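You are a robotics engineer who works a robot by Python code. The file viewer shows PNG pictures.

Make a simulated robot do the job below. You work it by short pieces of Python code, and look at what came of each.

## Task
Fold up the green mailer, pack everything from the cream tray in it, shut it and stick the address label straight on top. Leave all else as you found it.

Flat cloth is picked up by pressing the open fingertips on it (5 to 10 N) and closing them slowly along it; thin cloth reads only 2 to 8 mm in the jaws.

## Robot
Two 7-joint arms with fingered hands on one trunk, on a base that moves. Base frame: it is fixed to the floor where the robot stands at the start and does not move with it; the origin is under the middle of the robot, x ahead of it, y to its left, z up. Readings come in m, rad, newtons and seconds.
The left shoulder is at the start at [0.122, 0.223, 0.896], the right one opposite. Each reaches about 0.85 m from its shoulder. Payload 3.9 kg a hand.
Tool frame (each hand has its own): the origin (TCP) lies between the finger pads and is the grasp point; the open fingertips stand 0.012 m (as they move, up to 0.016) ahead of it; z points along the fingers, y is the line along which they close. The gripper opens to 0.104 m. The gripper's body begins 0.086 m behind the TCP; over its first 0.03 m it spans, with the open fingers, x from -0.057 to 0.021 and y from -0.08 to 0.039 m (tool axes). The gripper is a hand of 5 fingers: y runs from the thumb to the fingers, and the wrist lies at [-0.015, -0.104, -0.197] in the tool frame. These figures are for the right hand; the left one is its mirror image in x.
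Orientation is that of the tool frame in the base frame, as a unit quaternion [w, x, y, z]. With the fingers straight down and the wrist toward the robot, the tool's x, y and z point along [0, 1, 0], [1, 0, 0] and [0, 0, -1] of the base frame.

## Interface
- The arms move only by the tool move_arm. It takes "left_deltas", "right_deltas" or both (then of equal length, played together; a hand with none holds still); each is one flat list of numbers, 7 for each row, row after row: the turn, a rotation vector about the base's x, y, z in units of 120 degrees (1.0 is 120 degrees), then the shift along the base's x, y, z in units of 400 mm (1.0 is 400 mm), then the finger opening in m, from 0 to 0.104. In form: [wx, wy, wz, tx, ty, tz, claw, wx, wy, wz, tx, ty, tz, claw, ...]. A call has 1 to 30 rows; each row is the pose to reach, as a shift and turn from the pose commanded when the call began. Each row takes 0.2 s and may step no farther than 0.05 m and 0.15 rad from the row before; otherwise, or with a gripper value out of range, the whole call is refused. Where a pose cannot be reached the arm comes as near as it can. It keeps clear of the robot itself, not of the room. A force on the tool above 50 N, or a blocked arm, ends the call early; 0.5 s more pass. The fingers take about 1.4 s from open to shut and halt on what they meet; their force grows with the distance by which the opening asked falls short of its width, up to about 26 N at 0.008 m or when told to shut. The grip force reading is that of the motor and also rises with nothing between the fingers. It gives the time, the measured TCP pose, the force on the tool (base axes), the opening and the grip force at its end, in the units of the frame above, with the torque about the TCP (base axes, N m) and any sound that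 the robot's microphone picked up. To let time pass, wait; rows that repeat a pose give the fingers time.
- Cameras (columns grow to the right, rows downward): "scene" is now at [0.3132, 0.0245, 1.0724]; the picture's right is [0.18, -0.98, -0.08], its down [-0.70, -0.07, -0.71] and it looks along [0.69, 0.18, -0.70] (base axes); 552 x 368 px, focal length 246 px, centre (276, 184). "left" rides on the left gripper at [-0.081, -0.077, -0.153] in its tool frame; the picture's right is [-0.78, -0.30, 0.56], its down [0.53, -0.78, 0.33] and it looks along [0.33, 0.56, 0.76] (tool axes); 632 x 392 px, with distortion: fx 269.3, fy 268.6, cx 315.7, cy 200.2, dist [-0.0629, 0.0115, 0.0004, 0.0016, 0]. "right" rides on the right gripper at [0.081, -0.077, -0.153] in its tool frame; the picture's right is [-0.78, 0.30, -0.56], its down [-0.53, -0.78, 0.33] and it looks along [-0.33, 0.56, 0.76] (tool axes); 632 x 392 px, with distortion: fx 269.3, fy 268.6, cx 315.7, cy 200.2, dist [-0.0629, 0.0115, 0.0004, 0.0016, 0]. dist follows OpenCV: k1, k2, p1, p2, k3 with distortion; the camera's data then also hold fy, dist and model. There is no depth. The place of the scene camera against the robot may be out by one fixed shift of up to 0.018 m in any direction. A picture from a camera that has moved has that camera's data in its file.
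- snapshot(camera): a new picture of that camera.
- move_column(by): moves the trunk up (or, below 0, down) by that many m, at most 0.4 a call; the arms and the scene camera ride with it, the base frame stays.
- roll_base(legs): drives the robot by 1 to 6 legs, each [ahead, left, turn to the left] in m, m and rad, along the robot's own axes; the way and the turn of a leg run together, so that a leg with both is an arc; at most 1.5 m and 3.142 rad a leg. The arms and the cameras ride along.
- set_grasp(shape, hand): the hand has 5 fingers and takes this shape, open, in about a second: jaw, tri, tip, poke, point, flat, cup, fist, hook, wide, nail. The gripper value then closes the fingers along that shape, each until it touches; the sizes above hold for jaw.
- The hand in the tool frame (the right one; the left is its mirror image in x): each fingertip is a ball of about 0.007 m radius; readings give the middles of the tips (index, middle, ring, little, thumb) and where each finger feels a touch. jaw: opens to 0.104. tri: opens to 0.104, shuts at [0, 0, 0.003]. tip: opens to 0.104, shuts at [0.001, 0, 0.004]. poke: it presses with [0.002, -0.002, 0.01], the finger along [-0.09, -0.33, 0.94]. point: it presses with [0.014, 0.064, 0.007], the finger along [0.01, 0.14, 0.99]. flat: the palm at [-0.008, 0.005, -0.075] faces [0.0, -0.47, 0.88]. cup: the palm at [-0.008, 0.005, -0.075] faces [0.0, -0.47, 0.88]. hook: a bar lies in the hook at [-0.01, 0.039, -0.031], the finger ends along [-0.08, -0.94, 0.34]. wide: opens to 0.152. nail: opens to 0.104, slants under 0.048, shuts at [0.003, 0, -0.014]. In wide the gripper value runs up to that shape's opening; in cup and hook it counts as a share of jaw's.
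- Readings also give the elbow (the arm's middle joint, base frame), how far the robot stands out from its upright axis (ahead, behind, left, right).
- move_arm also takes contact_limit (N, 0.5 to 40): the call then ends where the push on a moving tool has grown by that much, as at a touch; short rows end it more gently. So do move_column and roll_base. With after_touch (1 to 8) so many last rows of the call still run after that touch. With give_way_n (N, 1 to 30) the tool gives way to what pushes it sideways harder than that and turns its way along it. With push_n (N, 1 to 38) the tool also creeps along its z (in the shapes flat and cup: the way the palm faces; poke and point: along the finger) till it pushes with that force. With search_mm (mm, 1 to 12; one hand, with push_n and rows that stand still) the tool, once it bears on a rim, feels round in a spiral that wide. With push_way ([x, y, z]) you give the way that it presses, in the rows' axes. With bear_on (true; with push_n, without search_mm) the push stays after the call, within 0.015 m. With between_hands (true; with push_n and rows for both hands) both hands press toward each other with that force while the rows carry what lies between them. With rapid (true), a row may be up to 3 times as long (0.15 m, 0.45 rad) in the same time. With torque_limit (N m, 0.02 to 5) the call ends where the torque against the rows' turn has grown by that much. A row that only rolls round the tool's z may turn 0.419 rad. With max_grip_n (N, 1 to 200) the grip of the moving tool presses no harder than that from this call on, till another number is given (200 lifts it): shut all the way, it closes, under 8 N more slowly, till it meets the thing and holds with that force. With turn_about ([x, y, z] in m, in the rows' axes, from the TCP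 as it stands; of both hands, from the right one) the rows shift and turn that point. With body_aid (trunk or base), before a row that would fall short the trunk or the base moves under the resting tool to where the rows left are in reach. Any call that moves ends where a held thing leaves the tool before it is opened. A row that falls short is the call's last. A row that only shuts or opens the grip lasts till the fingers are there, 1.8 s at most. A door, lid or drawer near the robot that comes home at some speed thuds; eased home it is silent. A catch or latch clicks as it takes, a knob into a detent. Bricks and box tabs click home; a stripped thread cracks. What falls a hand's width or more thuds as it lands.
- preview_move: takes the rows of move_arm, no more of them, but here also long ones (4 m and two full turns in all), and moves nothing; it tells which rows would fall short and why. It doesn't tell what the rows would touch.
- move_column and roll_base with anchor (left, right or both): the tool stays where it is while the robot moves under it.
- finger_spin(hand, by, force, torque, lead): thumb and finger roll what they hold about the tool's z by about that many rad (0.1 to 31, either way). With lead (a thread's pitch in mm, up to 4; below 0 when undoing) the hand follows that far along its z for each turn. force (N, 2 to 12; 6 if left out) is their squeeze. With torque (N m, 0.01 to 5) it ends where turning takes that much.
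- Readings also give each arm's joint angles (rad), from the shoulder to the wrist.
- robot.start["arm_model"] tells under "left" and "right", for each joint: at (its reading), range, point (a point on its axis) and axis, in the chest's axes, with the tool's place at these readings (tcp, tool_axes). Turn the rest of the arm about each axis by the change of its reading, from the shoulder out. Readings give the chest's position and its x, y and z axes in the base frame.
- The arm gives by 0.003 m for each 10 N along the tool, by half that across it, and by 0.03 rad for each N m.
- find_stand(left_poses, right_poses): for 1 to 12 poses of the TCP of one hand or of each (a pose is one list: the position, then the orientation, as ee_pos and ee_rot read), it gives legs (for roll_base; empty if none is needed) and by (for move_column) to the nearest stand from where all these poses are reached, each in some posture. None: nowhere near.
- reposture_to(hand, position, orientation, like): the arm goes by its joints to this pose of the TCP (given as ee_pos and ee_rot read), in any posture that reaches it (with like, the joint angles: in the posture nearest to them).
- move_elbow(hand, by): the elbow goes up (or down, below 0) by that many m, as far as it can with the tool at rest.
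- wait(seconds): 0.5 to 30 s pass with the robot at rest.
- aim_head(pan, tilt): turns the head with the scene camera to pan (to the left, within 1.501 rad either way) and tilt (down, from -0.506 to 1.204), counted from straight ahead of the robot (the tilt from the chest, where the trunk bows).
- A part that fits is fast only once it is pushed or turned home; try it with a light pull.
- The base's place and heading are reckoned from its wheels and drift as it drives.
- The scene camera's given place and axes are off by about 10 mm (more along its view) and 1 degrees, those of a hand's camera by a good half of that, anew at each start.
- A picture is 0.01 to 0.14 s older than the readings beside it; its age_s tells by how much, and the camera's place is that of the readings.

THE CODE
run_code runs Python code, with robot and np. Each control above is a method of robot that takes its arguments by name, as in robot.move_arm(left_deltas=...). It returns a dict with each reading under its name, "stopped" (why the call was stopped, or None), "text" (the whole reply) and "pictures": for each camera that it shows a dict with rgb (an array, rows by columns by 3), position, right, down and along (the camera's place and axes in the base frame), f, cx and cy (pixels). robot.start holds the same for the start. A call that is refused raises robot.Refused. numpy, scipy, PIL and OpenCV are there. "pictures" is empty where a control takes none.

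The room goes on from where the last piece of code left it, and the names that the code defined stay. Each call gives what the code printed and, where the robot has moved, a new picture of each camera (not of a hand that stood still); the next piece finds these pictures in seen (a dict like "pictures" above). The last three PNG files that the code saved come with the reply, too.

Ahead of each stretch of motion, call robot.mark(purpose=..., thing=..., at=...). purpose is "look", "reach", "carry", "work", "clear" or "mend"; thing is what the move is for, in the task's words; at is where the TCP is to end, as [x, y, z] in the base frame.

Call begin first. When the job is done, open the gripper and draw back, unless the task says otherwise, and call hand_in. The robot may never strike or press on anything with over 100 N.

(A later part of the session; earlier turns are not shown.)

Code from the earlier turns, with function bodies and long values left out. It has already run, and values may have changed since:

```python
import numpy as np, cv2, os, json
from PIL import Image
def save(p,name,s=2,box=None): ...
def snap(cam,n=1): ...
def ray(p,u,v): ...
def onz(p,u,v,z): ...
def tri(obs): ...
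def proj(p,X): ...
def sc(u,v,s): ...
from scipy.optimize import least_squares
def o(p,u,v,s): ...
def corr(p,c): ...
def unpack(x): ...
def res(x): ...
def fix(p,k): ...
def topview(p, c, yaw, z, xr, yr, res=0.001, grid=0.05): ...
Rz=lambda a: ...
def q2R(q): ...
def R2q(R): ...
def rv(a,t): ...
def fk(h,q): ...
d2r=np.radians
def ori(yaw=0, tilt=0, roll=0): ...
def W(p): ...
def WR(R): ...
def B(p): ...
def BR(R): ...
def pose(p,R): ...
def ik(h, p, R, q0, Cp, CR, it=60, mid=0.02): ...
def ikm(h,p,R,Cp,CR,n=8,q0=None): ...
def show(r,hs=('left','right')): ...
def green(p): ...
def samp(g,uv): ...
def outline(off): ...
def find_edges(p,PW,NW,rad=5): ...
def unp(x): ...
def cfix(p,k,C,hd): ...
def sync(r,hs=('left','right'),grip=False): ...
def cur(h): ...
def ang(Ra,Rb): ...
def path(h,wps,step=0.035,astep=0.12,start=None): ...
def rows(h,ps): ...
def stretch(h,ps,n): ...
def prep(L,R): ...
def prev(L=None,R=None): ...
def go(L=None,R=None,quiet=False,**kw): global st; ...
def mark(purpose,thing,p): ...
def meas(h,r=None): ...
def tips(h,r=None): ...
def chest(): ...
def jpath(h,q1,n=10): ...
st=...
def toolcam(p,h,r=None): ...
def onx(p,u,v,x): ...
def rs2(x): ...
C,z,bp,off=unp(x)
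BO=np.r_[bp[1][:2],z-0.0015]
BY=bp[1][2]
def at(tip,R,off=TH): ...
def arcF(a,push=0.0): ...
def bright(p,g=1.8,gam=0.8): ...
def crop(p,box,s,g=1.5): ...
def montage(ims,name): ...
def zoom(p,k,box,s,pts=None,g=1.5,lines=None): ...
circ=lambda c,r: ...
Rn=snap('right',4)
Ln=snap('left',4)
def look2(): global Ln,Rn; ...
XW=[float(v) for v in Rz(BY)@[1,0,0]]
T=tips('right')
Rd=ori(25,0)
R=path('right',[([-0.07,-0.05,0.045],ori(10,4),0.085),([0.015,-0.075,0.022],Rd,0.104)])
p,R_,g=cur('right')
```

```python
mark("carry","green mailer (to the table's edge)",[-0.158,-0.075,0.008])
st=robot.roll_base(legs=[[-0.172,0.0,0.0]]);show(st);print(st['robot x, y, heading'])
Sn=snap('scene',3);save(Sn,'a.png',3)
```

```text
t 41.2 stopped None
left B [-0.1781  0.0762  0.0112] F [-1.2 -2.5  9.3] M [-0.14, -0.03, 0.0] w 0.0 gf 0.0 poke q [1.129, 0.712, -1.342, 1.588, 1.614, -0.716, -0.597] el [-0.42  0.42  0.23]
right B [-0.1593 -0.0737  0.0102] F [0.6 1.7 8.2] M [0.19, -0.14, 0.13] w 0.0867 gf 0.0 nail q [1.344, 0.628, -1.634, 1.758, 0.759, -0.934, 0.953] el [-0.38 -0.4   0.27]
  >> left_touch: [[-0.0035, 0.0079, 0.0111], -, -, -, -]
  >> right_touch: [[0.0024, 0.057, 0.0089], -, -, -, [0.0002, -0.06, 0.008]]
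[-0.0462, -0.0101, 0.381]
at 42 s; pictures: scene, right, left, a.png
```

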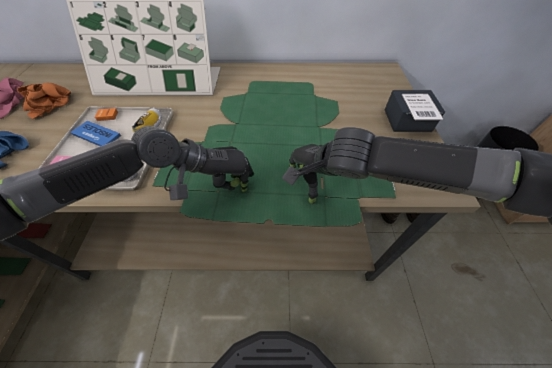

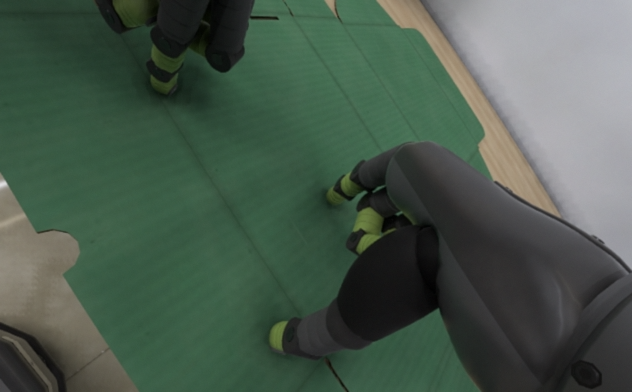

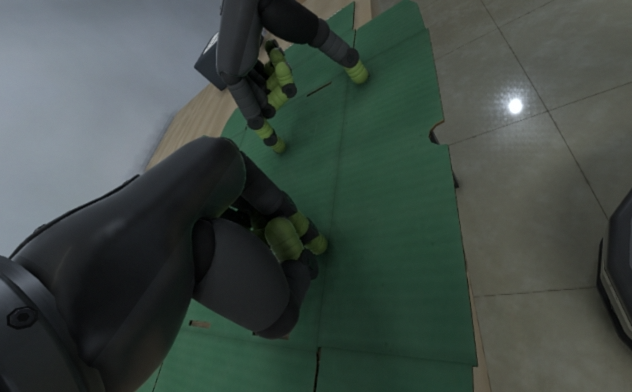

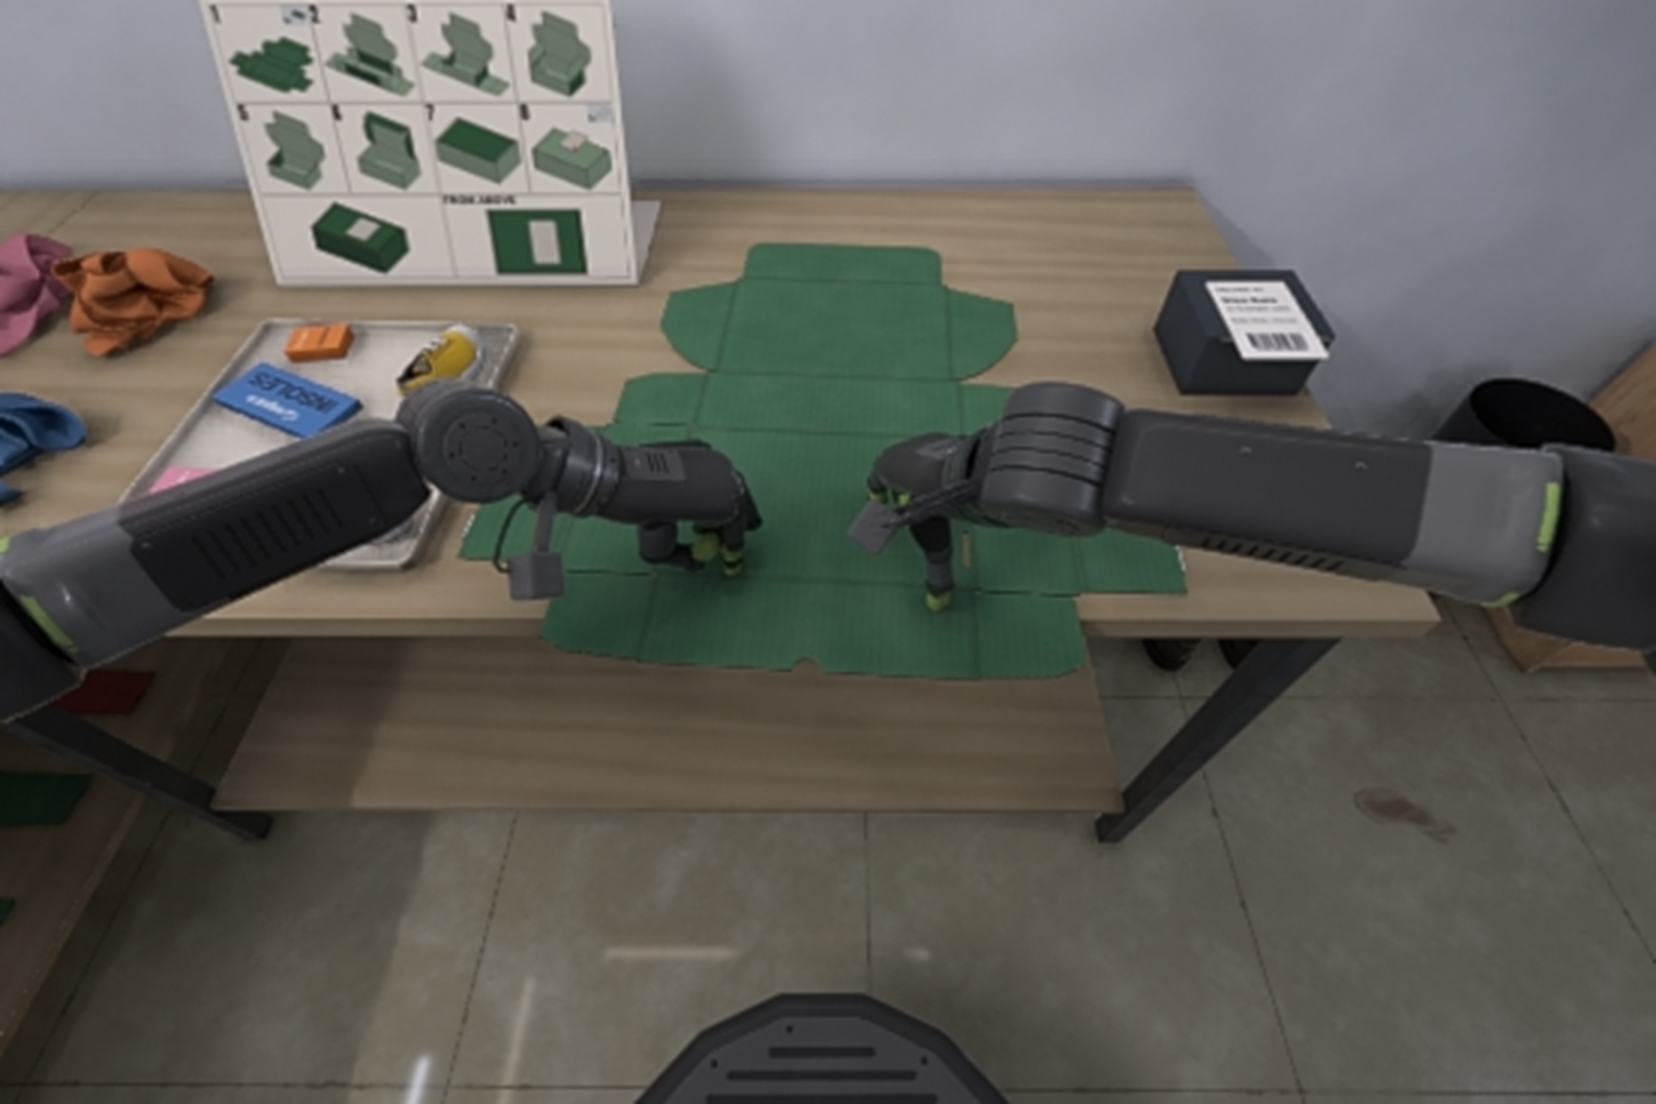

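```python
TO,TY=BO.copy(),BY   # table frame = the blank's first pose
def T_(p): return (np.asarray(p,float)-TO)@Rz(TY)
def TW(p): return TO+Rz(TY)@np.asarray(p,float)
OFF=off.copy()
def fitflat(pl,guess,use=None,rads=(14,9,5,4)):
    P,N,I=outline(OFF)
    if use is not None:
        m=np.array([use(p,i) for p,i in zip(P,I)]);P,N=P[m],N[m]
    g=np.array(guess,float)
    for rad in rads:
        E=[find_edges(q,P@Rz(g[2]).T+np.r_[g[:2],TO[2]+.0015],N@Rz(g[2]).T,rad) for q in pl]
        def f(g):
            r=[]
            for q,e in zip(pl,E):
                if e: r+=list(((proj(q,P[[a[0] for a in e]]@Rz(g[2]).T+np.r_[g[:2],TO[2]+.0015])-np.array([a[1] for a in e]))*np.array([a[2] for a in e])).sum(1))
            return np.array(r)
        s=least_squares(f,g,loss='soft_l1',f_scale=0.5);g=s.x
    print('fit',[len(e) for e in E],np.sqrt(np.mean(s.fun**2)).round(2),'T',T_(np.r_[g[:2],TO[2]]),np.degrees(g[2]-TY).round(2))
    return g
Sq=fix(Sn,'scene')
a=onz(Sq,1186/3,591/3,TO[2]+.0015);b=onz(Sq,461/3,557/3,TO[2]+.0015);ya=np.arctan2(*(b-a)[[1,0]])-np.pi/2
c0=(a+b)/2+Rz(ya)@[0.08,0,0]
g=fitflat([Sq],[c0[0],c0[1],ya],rads=(6,4,4))
Ln=snap('left',3);Rn=snap('right',3)
fitflat([fix(Ln,'left'),fix(Rn,'right')],g,rads=(8,5,4))
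BO=np.r_[g[:2],TO[2]];BY=g[2];sync(st)
print('table edge',T_(onz(Sq,1430/3,619/3,TO[2])),T_(onz(Sq,330/3,619/3,TO[2])),B(onz(Sq,1130/3,619/3,TO[2])),B(onz(Sq,480/3,619/3,TO[2])))
print(tips('left')[0],tips('right')[[0,4]],B(st['chest position']))
Image.fromarray(topview(Sq,BO,BY,TO[2],(-0.25,0.5),(-0.5,0.5),0.0008)).save('a.png')
```

```text
fit [128] 0.15 T [-0.0995 -0.0026  0.    ] -3.31
fit [6, 42] 0.47 T [-0.0976  0.0001  0.    ] -3.66
table edge [-0.2204 -0.4892  0.    ] [-0.2233  0.3905  0.    ] [-0.1072 -0.2536  0.    ] [-0.1389  0.2654  0.    ]
[-0.0835  0.0702  0.008 ] [[-0.01   -0.0477  0.0064]
 [-0.1066 -0.1007  0.0093]] [-0.588  -0.035   0.3527]
at 45 s; pictures: a.png
```

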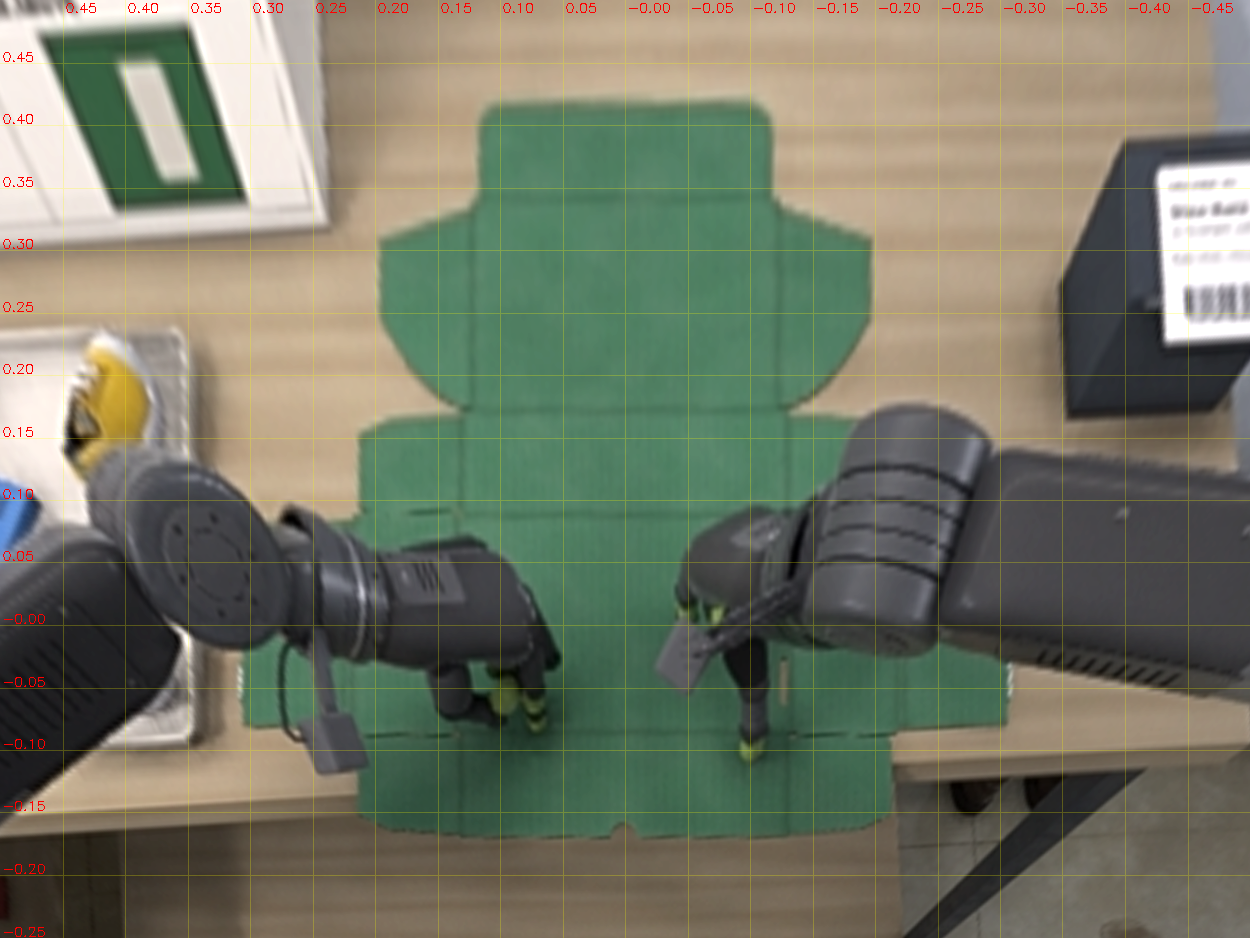

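```python
TH2=np.array([0.0003,-0.037,-0.007])
pl,Rl,gl=cur('left');pr,Rr,gr=cur('right')
Rl=ori(-65,10);Rs=ori(0,25)
L=path('left',[(pl+[0.003,0,0.015],None,None),([0.005,0.075,0.028],Rl,None),([0.01,0.075,0.02],Rl,None)],step=0.03)
R=path('right',[(pr+[-0.002,0,0.02],None,0.09),(at([-0.183,-0.06,0.025],Rs,TH2),Rs,0.058),(at([-0.187,-0.06,0.005],Rs,TH2),Rs,0.058),(at([-0.183,-0.06,-0.013],Rs,TH2),Rs,0.058)],step=0.03)
r=prev(L,R)
if 'short' not in r['text']:
    mark("reach","green mailer's front wall",R[-1][0])
    go(L,R)
    mark("work","green mailer's base (hold it down)",[0.01,0.075,0.012])
    go(L=path('left',[([0.01,0.075,0.013],None,None,0.006)]+[(None,None,None)]*3),push_n=8,bear_on=True,push_way=[0,0,-1])
    print(tips('right')[[0,4]],tips('left')[0])
    Rn=snap('right',2);zoom(Rn,'right',(130,130,430,392),4,tips('right'),1.3,[[[-0.169,-0.1,0.0015],[-0.169,0.02,0.0015]]]).save('b.png')
```

```text
preview 9 every row is in reach
left fingertips at the last pose, as now bent (base frame): [[0.48, 0.271, 0.797], [0.479, 0.289, 0.846], [0.487, 0.304, 0.853], [0.494, 0.314, 0.859], [0.469, 0.278, 0.84]]
right fingertips at the last pose, as now bent (base frame): [[0.415, 0.113, 0.793], [0.352, 0.082, 0.819], [0.351, 0.065, 0.825], [0.351, 0.052, 0.83], [0.324, 0.086, 0.753]]
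!! off left 0.0044 0.005
t 49.7 stopped None
left B [0.0142 0.076  0.0189] F [-0.   0.2  0.4] M [-0.01, 0.0, 0.01] w 0.0 gf 0.1 poke q [1.196, 0.48, -1.243, 1.133, 1.749, -0.864, -0.84] el [-0.3   0.34  0.23]
right B [-0.1453 -0.059  -0.0046] F [-0.5  0.3 -0.5] M [0.0, -0.02, 0.03] w 0.0332 gf 0.1 nail q [1.019, 0.485, -1.737, 2.093, -0.202, -1.695, 1.744] el [-0.29 -0.37  0.17]
  >> right_touch: [-, -, -, -, [-0.0001, -0.018, -0.0124]]
  >> left joints allow a turn about the tool's z of: [0.698, -0.349]
  >> right joints allow a turn about the tool's z of: [1.222, -1.92]
t 51.3 stopped None
left B [0.0136 0.0737 0.0112] F [-1.4  1.6 10. ] M [-0.06, 0.03, -0.04] w 0.0 gf 0.0 poke q [1.176, 0.468, -1.232, 1.107, 1.754, -0.855, -0.867] el [-0.3   0.34  0.22]
  >> left_mean force: [-0.15, 0.3, 9.88]
  >> left_still pressing with: 8
  >> left_touch: [[-0.0042, 0.0036, 0.011], -, -, -, -]
  >> right_mean force: [0.06, 0.06, 0.07]
  >> left joints allow a turn about the tool's z of: [0.698, -0.349]
[[-0.1157 -0.0601  0.0162]
 [-0.183  -0.0598 -0.0121]] [0.012  0.074  0.0086]
at 51 s; pictures: scene, right, left, b.png
```

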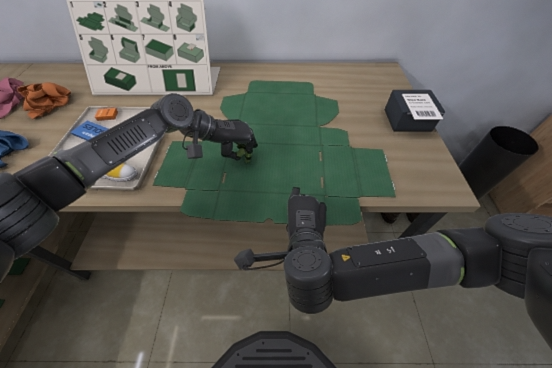

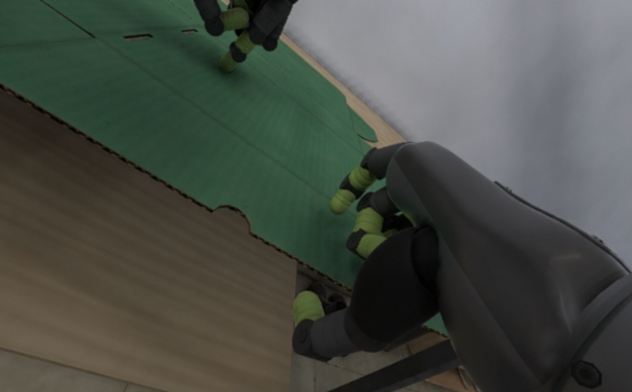

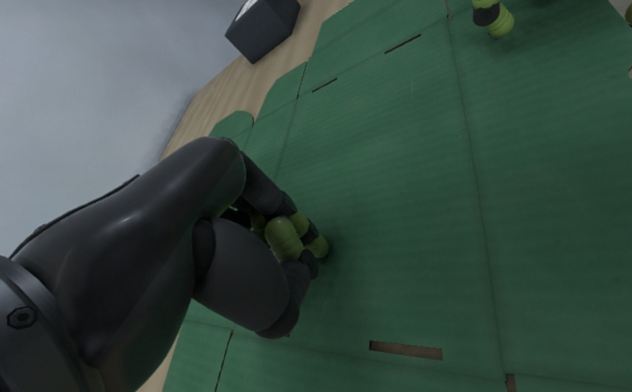

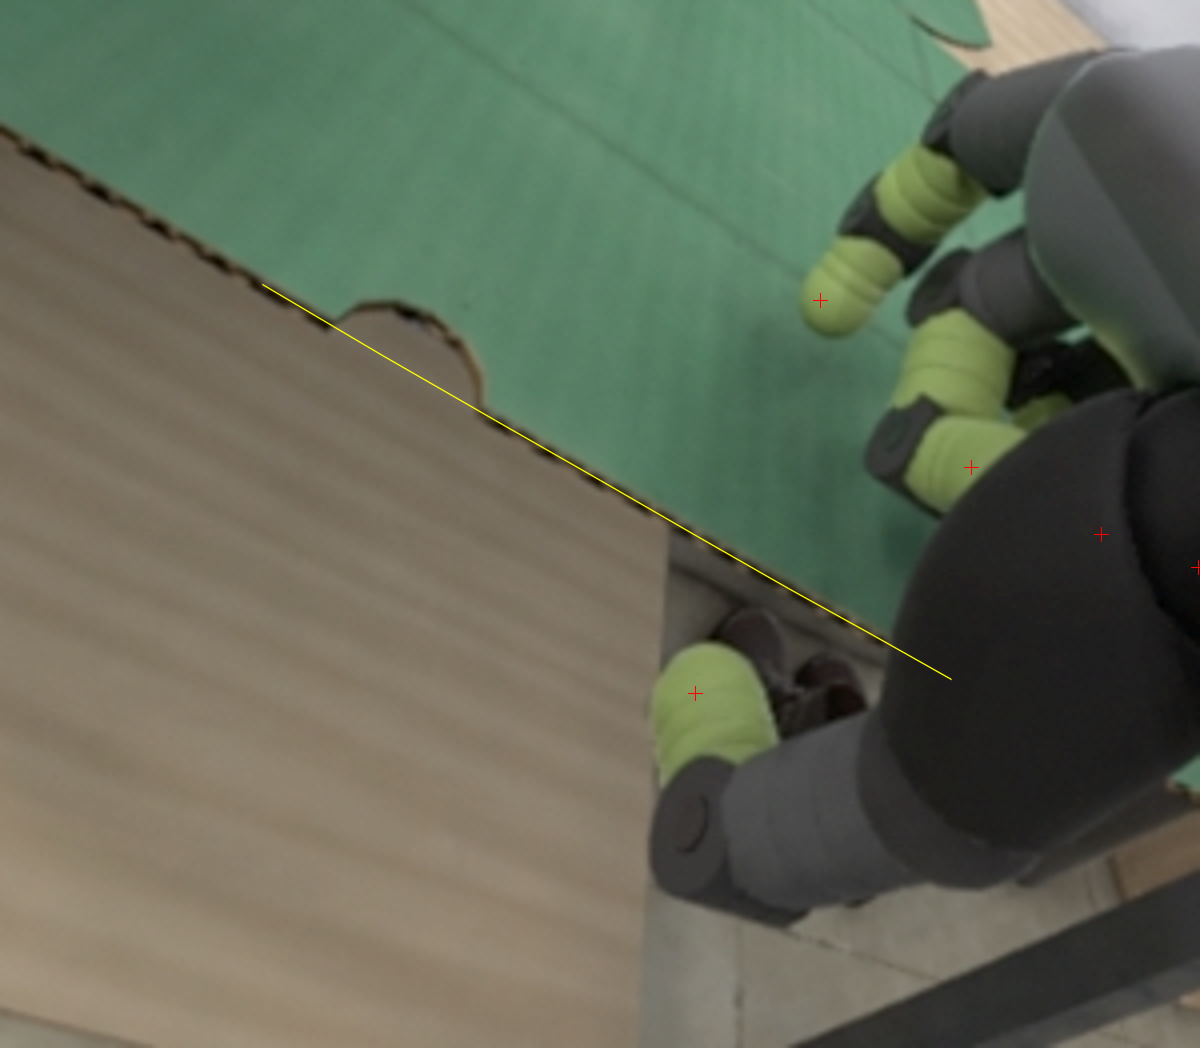

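```python
print(st['right_grip_width'],st['right_fingertips'])
def frontpose(a,rho=0.067,y=-0.06):
    t=d2r(a);u=np.array([-np.cos(t),0,np.sin(t)]);n=np.array([-np.sin(t),0,-np.cos(t)])
    R=ori(0,np.interp(a,[0,20,100],[25,25,0]));return (at(np.array([-0.087,y,0.001])+rho*u+0.009*n,R,TH2),R,0.058)
R=path('right',[(at([-0.158,-0.06,-0.012],Rs,TH2),Rs,0.058,0.013)]+[frontpose(a) for a in range(8,121,8)])
r=prev(None,R)
if 'short' not in r['text']:
    mark("work","green mailer's front wall",R[-1][0])
    go(R=R+[R[-1]]*0)
    print(tips('right')[[0,4]],st['left_contact_force'])
    Ln=snap('left',2);save(bright(Ln,1.2),'a.png',2)
```

```text
0.0575 [[-0.0004, 0.036, -0.0052], [-0.0081, -0.004, -0.047], [-0.0251, -0.0069, -0.0552], [-0.0363, -0.0074, -0.062], [-0.0002, -0.037, -0.0078]]
preview 17 every row is in reach
right fingertips at the last pose, as now bent (base frame): [[0.522, 0.147, 0.844], [0.487, 0.126, 0.885], [0.489, 0.11, 0.893], [0.491, 0.099, 0.9], [0.453, 0.124, 0.846]]
t 55.2 stopped None
right B [-0.0212 -0.06    0.0542] F [-3.1 -2.9 -2.7] M [0.05, -0.13, 0.09] w 0.058 gf 0.1 nail q [1.272, 0.443, -1.384, 1.672, 0.621, -1.426, 1.285] el [-0.24 -0.36  0.24]
  >> left_still pressing with: 8
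  >> left_touch: [[-0.0046, 0.0032, 0.0107], -, -, -, -]
  >> right_touch: [-, -, -, -, [0.0008, -0.0315, -0.0104]]
  >> right joints allow a turn about the tool's z of: [2.094, -2.443]
[[ 0.0148 -0.0603  0.0595]
 [-0.0583 -0.06    0.0615]] [2.3, 1.7, 5.1]
at 55 s; pictures: scene, right, a.png
```

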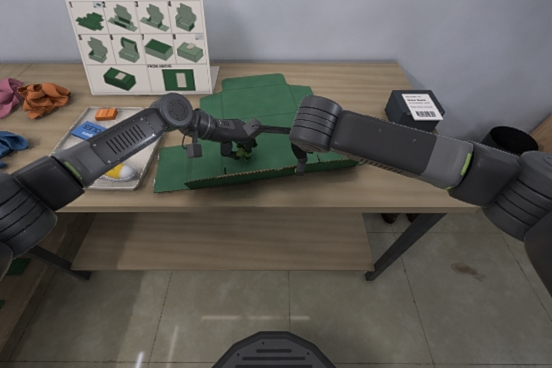

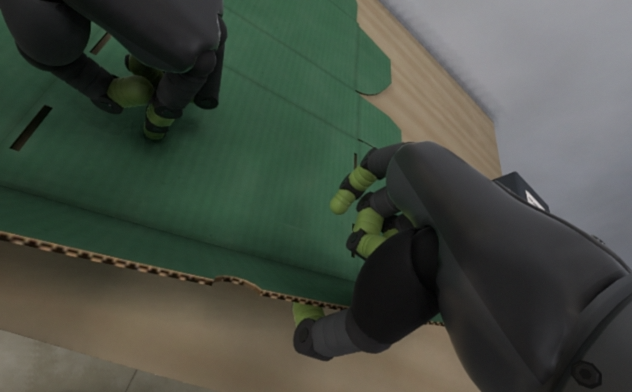

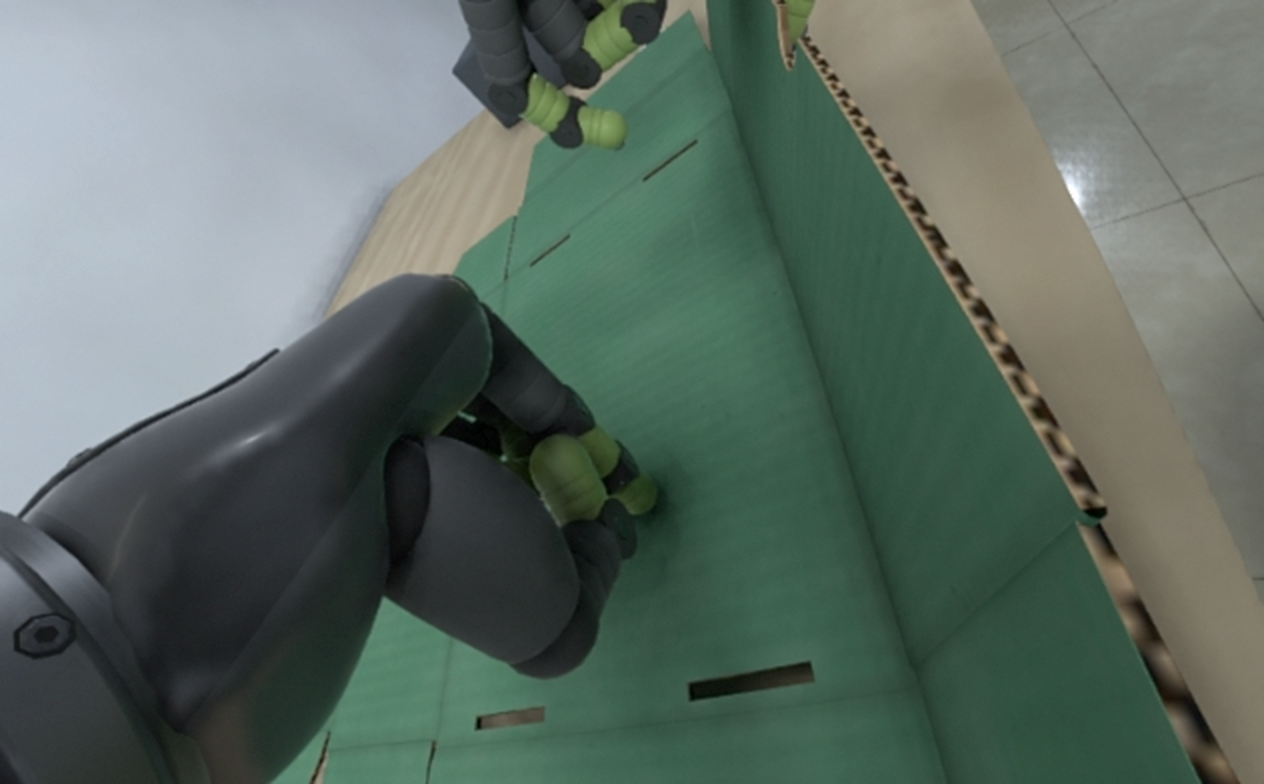

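```python
Sn=snap('scene',3);Rn=snap('right',2)
# jointed model; angles in degrees
def Hm(axis,pt,a):
    M=np.eye(4);R=rv(axis,d2r(a));M[:3,:3]=R;M[:3,3]=np.array(pt)-R@np.array(pt);return M
ZH=0.001
def panels(A):
    g=lambda k:A.get(k,0.)
    P={}
    I=np.eye(4)
    P['base']=(I,[(-.087,-.133),(.087,-.133),(.087,.133),(-.087,.133)])
    F=Hm([0,1,0],[-.087,0,ZH],g('f'));P['f']=(F,[(-.087,-.13),(-.087,.13),(-.1695,.13),(-.1695,.011),(-.159,0),(-.1695,-.011),(-.1695,-.13)])
    Bk=Hm([0,-1,0],[.087,0,ZH],g('b'));P['b']=(Bk,[(.087,-.13),(.087,.13),(.169,.13),(.169,-.13)])
    Ld=Bk@Hm([0,-1,0],[.169,0,ZH],g('lid'));P['lid']=(Ld,[(.169,-.122),(.169,.122),(.338,.122),(.338,-.122)])
    P['t']=(Ld@Hm([0,-1,0],[.338,0,ZH],g('t')),[(.338,-.117),(.338,.117),(.405,.117),(.415,.105),(.415,-.105),(.405,-.117)])
    for s,n in((1,'L'),(-1,'R')):
        m=lambda pts:[(a,s*b) for a,b in pts]
        P['fe'+n]=(F@Hm([s,0,0],[0,s*.13,ZH],g('fe'+n)),m([(-.0885,.13),(-.0895,.208),(-.093,.213),(-.151,.213),(-.1635,.186),(-.168,.13)]))
        P['be'+n]=(Bk@Hm([s,0,0],[0,s*.13,ZH],g('be'+n)),m([(.0885,.13),(.0895,.208),(.093,.213),(.151,.213),(.1635,.186),(.168,.13)]))
        P['w'+n]=(Ld@Hm([s,0,0],[0,s*.122,ZH],g('w'+n)),m([(.171,.122),(.174,.138),(.187,.159),(.212,.179),(.243,.1955),(.306,.1955),(.33,.122)]))
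        Sd=Hm([s,0,0],[0,s*.133,ZH],g('s'+n));P['s'+n]=(Sd,m([(-.087,.133),(.087,.133),(.087,.2155),(-.087,.2155)]))
        Ro=Sd@Hm([s,0,0],[0,s*.2155,ZH],g('i'+n)/2);In=Ro@Hm([s,0,0],[0,s*.222,ZH],g('i'+n)/2)
        P['i'+n]=(In,m([(-.084,.222),(.084,.222),(.0805,.304),(-.0805,.304)]))
        for k,xs in enumerate((-.046,.046)):P['slot%d'%k+n]=(I,m([(xs-.0175,.1243),(xs+.0175,.1243),(xs+.0175,.1292),(xs-.0175,.1292)]))
    return P
def baseM(A):
    M=np.eye(4);M[:3,:3]=Rz(d2r(A.get('yaw',0)))@rv([0,1,0],d2r(A.get('pitch',0)))@rv([1,0,0],d2r(A.get('roll',0)));M[:3,3]=[A.get('x',0),A.get('y',0),A.get('z',0)];return M
def mp(A,pan,xy,P=None,z=0.0015):
    P=P or panels(A);return (baseM(A)@P[pan][0]@np.array([xy[0],xy[1],z,1]))[:3]
def wire(A,only=None):
    P=panels(A);return [[mp(A,k,q,P) for q in v[1]+v[1][:1]] for k,v in P.items() if only is None or k in only]
def fitA(A,free,ob,sd=None):
    # ob: (fixed camera, u, v, panel, (x,y)) or (cam,u,v,panel,(x0,y0),(x1,y1)) for a point on a line
    def f(v):
        A2={**A,**dict(zip(free,v))};P=panels(A2);r=[]
        for o_ in ob:
            a=proj(o_[0],W(mp(A2,o_[3],o_[4],P)))
            if len(o_)==5:r+=list(a-np.array(o_[1:3]))
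            else:
                o0,d=ray(o_[0],o_[1],o_[2]);pa,pb=W(mp(A2,o_[3],o_[4],P)),W(mp(A2,o_[3],o_[5],P));n=np.cross(pa-o0,pb-o0);r.append(260*d@n/np.linalg.norm(n))
        return np.array(r)
    s=least_squares(f,[A.get(k,0.) for k in free],x_scale=[0.001 if k in'xyz' else 1 for k in free])
    A2={**A,**dict(zip(free,[round(float(v),4) for v in s.x]))};print({k:A2[k] for k in free},'res',s.fun.round(1));return A2
zoom(Sn,'scene',(130,60,410,220),6,None,1.2).save('a.png')
zoom(Rn,'right',(0,0,520,392),3,None,1.3).save('b.png')
```

```text
at 55 s; pictures: a.png, b.png
```

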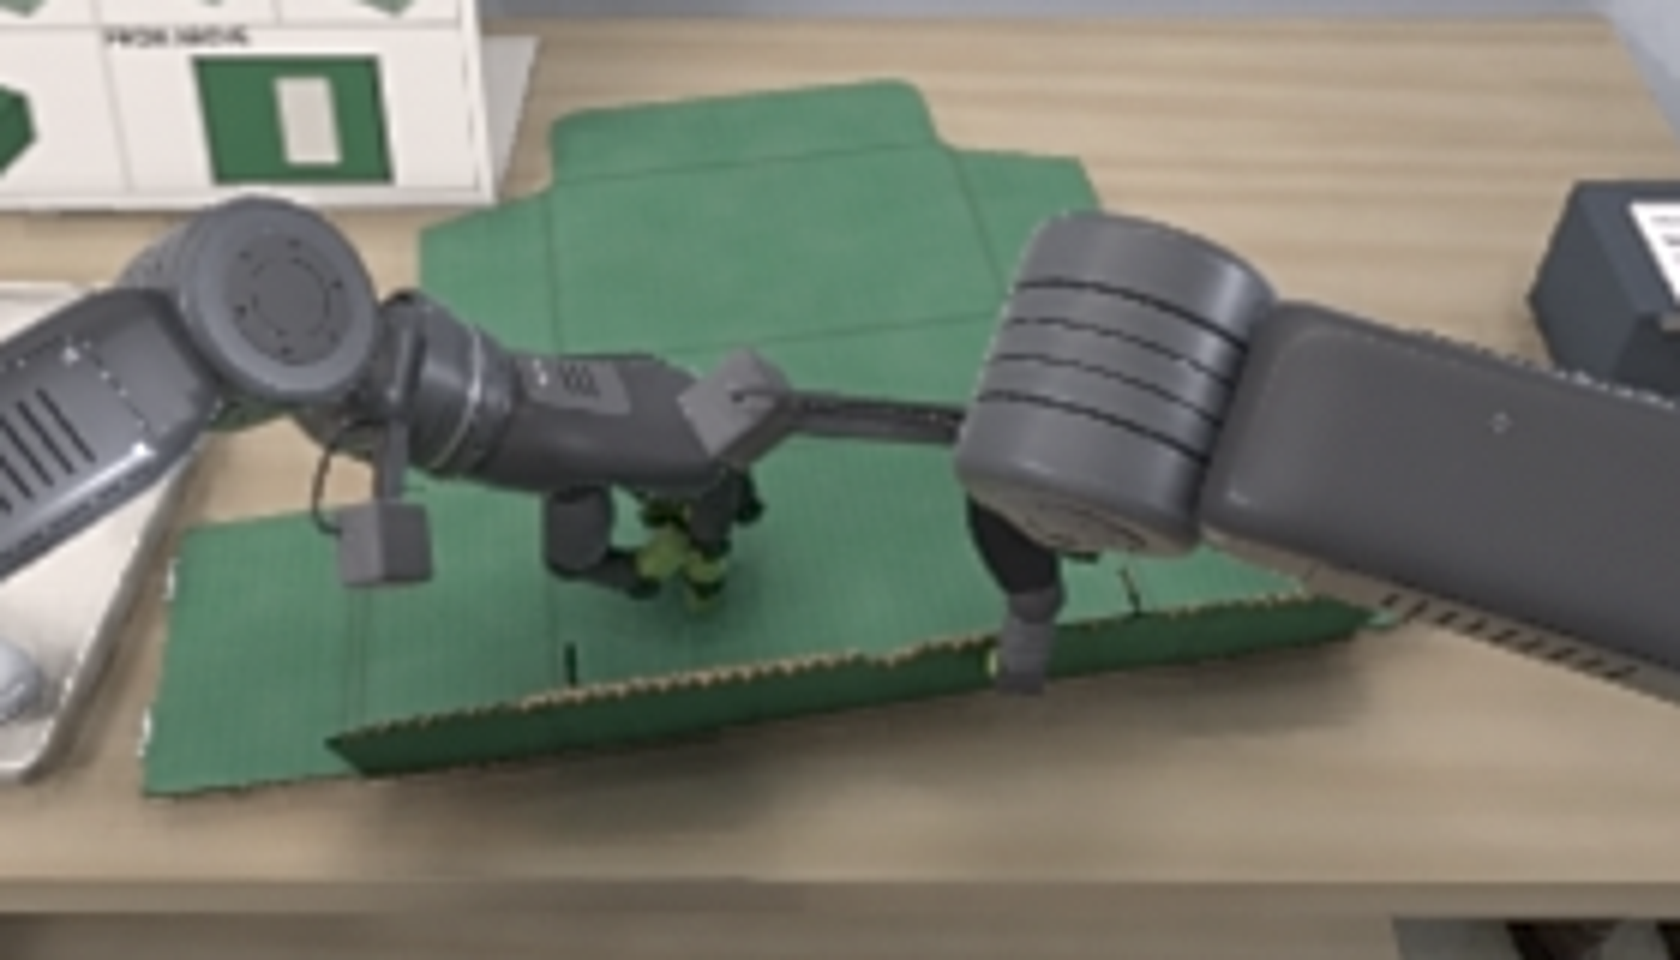

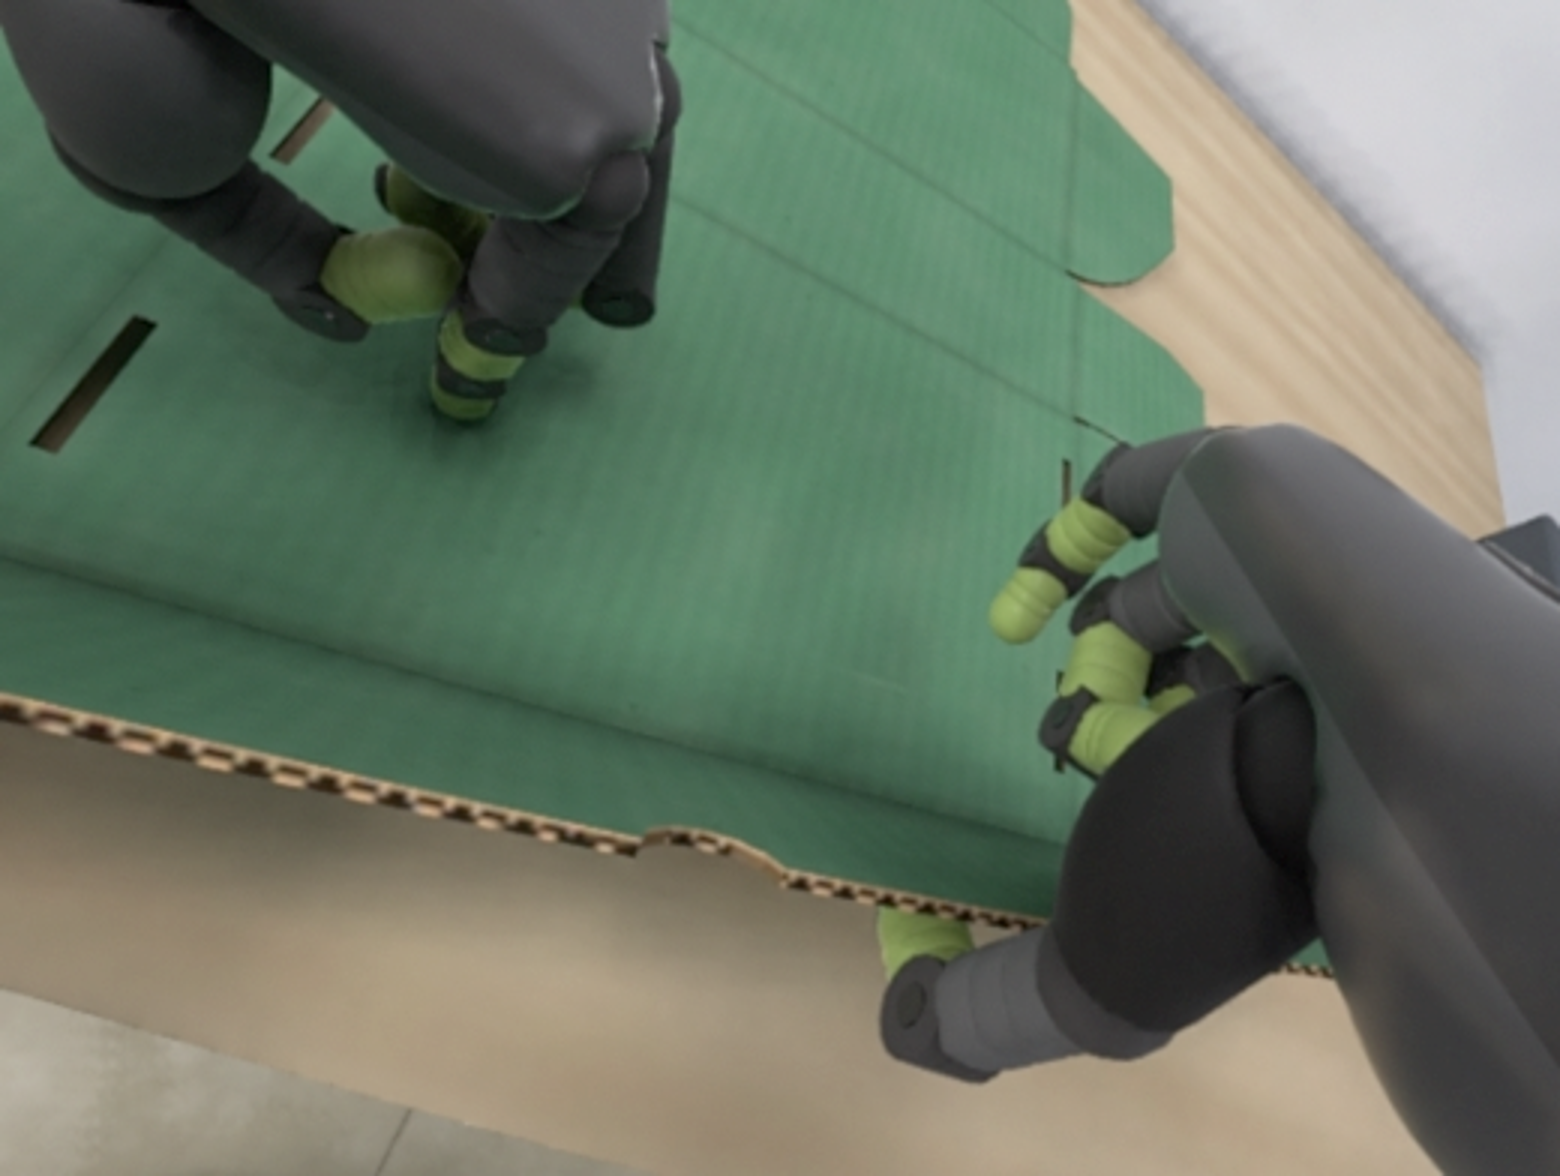

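```python
def pk(p,k,org,s,l):
    q=fix(p,k);return [(q,org[0]+a[0]/s,org[1]+a[1]/s)+tuple(a[2:]) for a in l]
ob=pk(Sn,'scene',(130,60),6,[(145,795,'iL',(-.0805,.304)),(186,530,'iL',(.0805,.304)),(421,233,'wL',(.306,.1955)),(1078,157,'wR',(.306,-.1955)),(551,187,'lid',(.338,.122)),(948,145,'lid',(.338,-.122)),(327,741,'feL',(-.151,.213)),(366,772,'feL',(-.09,.212))])
ob+=pk(Rn,'right',(0,0),3,[(95,384,'base',(-.046,.1267)),(1078,420,'base',(.088,-.131)),(1070,273,'b',(.169,-.124)),(637,852,'f',(-.1695,.011)),(783,878,'f',(-.1695,-.011)),(0,553,'base',(-.087,0),(-.087,.1)),(1060,848,'base',(-.087,0),(-.087,.1))])
ob+=pk(Ln,'left',(0,0),2,[(750,681,'base',(-.046,.1267)),(510,718,'base',(.046,.1267)),(671,160,'base',(-.046,-.1267)),(550,250,'base',(.046,-.1267)),(917,665,'base',(-.087,.131)),(1095,515,'f',(-.1695,.13))])
A=fitA({'f':90,'yaw':10},['x','y','z','yaw','pitch','roll','f','b','sL'],ob)
print([mp(A,'base',c).round(3) for c in[(-.087,-.13),(-.087,.13),(.087,.13),(.087,-.13)]],tips('left')[0])
zoom(Sn,'scene',(130,60,410,220),6,None,1.2,wire(A)).save('a.png')
```

```text
{'x': 0.0451, 'y': 0.0131, 'z': 0.0034, 'yaw': 13.6931, 'pitch': 1.9538, 'roll': -0.4892, 'f': 63.3534, 'b': 1.9367, 'sL': 0.8391} res [-0.3  0.2  0.1 -0.1 -0.1 -0.1  0.3  0.2 -0.7 -0.   0.2 -0.4 -0.4  0.8  0.8  0.8  1.9  0.  -0.4 -0.3  0.3  1.3 -1.1 -1.3 -1.9 -0.1  1.7 -0.1 -0.8
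 -0.5  0.4 -0.5 -1.3 -0.9 -0.7 -0.4  0.6  3.3 -0.1 -1.8]
[array([-0.009, -0.134,  0.009]), array([-0.07 ,  0.119,  0.007]), array([0.099, 0.16 , 0.001]), array([ 0.16 , -0.093,  0.003])] [0.0129 0.0741 0.0101]
at 55 s; pictures: a.png
```

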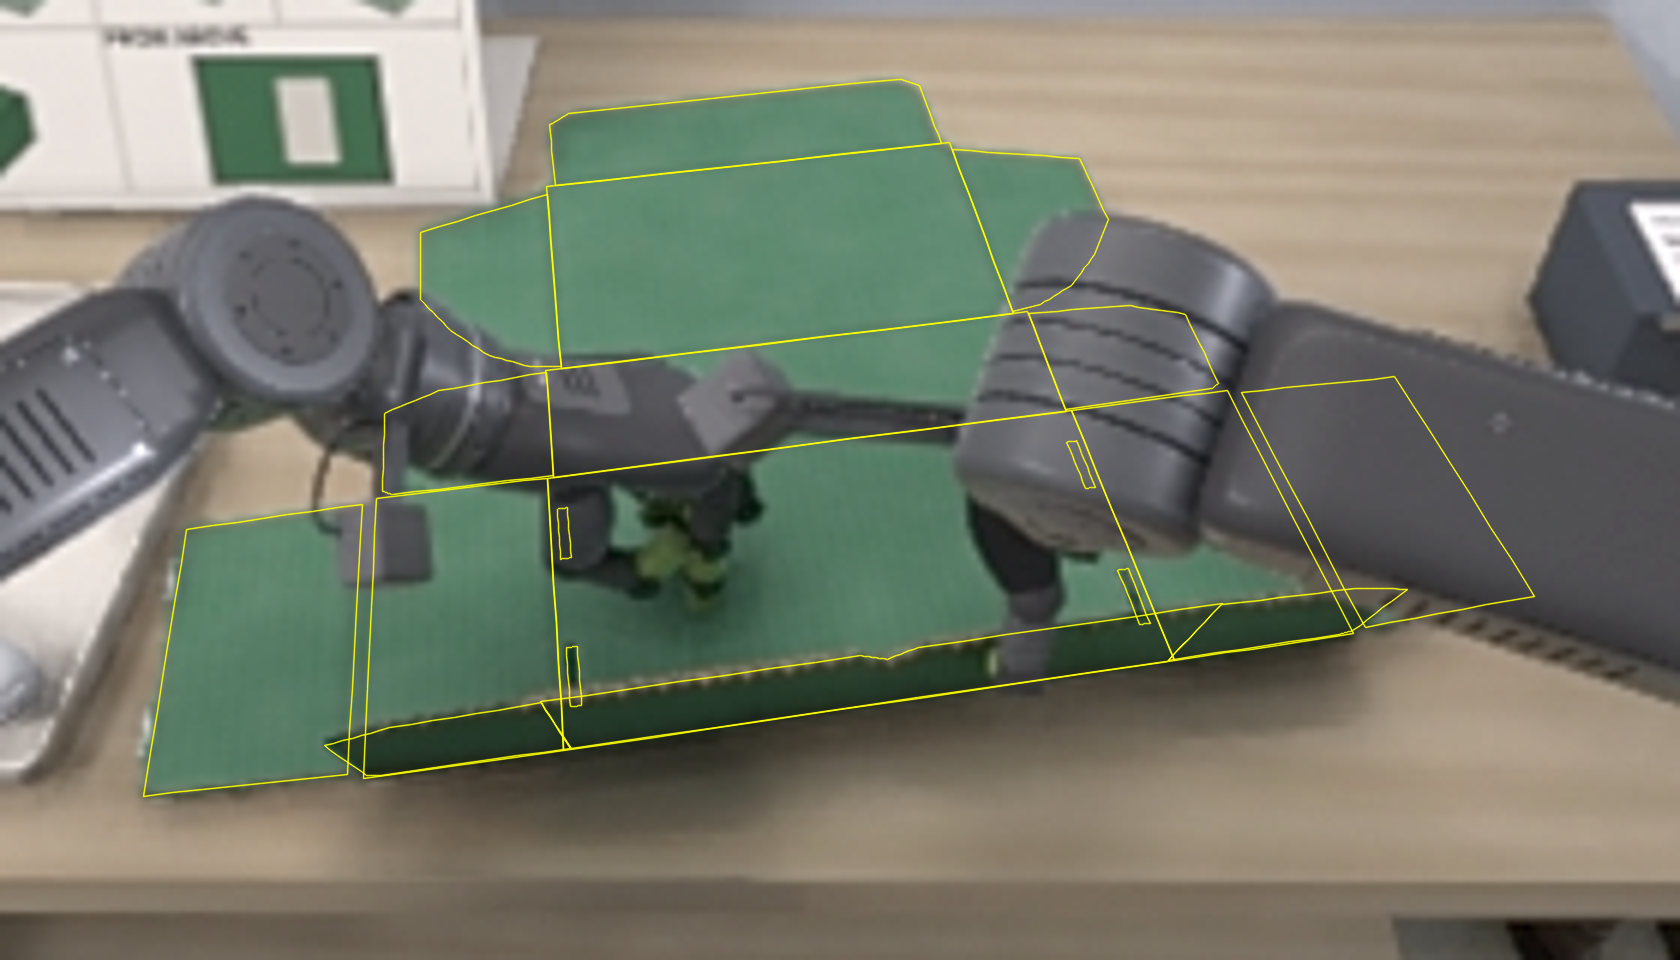

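```python
def rebase(A):
    global BO,BY
    o_=W([A.get('x',0),A.get('y',0),0]);BY=BY+d2r(A.get('yaw',0));BO=o_
    A=dict(A);A.update(x=0,y=0,yaw=0);print('box in table frame',T_(BO),round(np.degrees(BY-TY),2));return A
A=rebase(A)
mark("work","green mailer's base (hold it down)",cur('left')[0])
go(L=path('left',[(None,None,None)]*5),push_n=26,bear_on=True,push_way=[0,0,-1]);show(st,['right'])
print(tips('left')[0],tips('right')[4],st['left_fingertips'][0])
def views(A,box=(130,60,410,220),s=6,hands=('left','right'),w=True):
    global Sn,Ln,Rn
    Sn=snap('scene',3);ln=wire(A) if (A is not None and w) else None
    zoom(Sn,'scene',box,s,None,1.2,ln).save('a.png')
    if 'left' in hands: Ln=snap('left',2);zoom(Ln,'left',(0,0,632,392),2,None,1.3,ln).save('b.png')
    if 'right' in hands: Rn=snap('right',2);zoom(Rn,'right',(0,0,632,392),2,None,1.3,ln).save('c.png')
A.update(z=0,pitch=0,roll=0,b=0,sL=0,f=68)
views(A)
```

```text
box in table frame [-0.0537  0.0079  0.    ] 10.38
t 56.5 stopped None
left B [-0.0143  0.0664  0.0105] F [ 1.7  1.  24.1] M [-0.17, -0.02, -0.01] w 0.0 gf 0.1 poke q [1.164, 0.459, -1.215, 1.089, 1.758, -0.85, -0.892] el [-0.26  0.4   0.22]
  >> left_mean force: [0.49, 1.46, 17.93]
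  >> left_still pressing with: 26
  >> left_touch: [[-0.0055, 0.0027, 0.0107], -, -, -, -]
  >> right_mean force: [-1.84, -2.11, -2.68]
  >> right_touch: [-, -, -, -, [0.0011, -0.0308, -0.0108]]
  >> left joints allow a turn about the tool's z of: [0.698, -0.349]
t 56.5 stopped None
right B [-0.0842 -0.0551  0.0554] F [-3.4 -0.8 -2.8] M [0.05, -0.07, 0.06] w 0.058 gf 0.0 nail q [1.271, 0.442, -1.386, 1.667, 0.62, -1.422, 1.285] el [-0.37 -0.29  0.24]
  >> left_mean force: [0.49, 1.46, 17.93]
  >> left_still pressing with: 26
  >> left_touch: [[-0.0055, 0.0027, 0.0107], -, -, -, -]
  >> right_mean force: [-1.84, -2.11, -2.68]
  >> right_touch: [-, -, -, -, [0.0011, -0.0308, -0.0108]]
  >> left joints allow a turn about the tool's z of: [0.698, -0.349]
[-0.0161  0.0663  0.0062] [-0.1197 -0.0455  0.0619] [-0.0018, -0.0011, 0.0042]
at 57 s; pictures: scene, left, a.png, b.png, c.png
```

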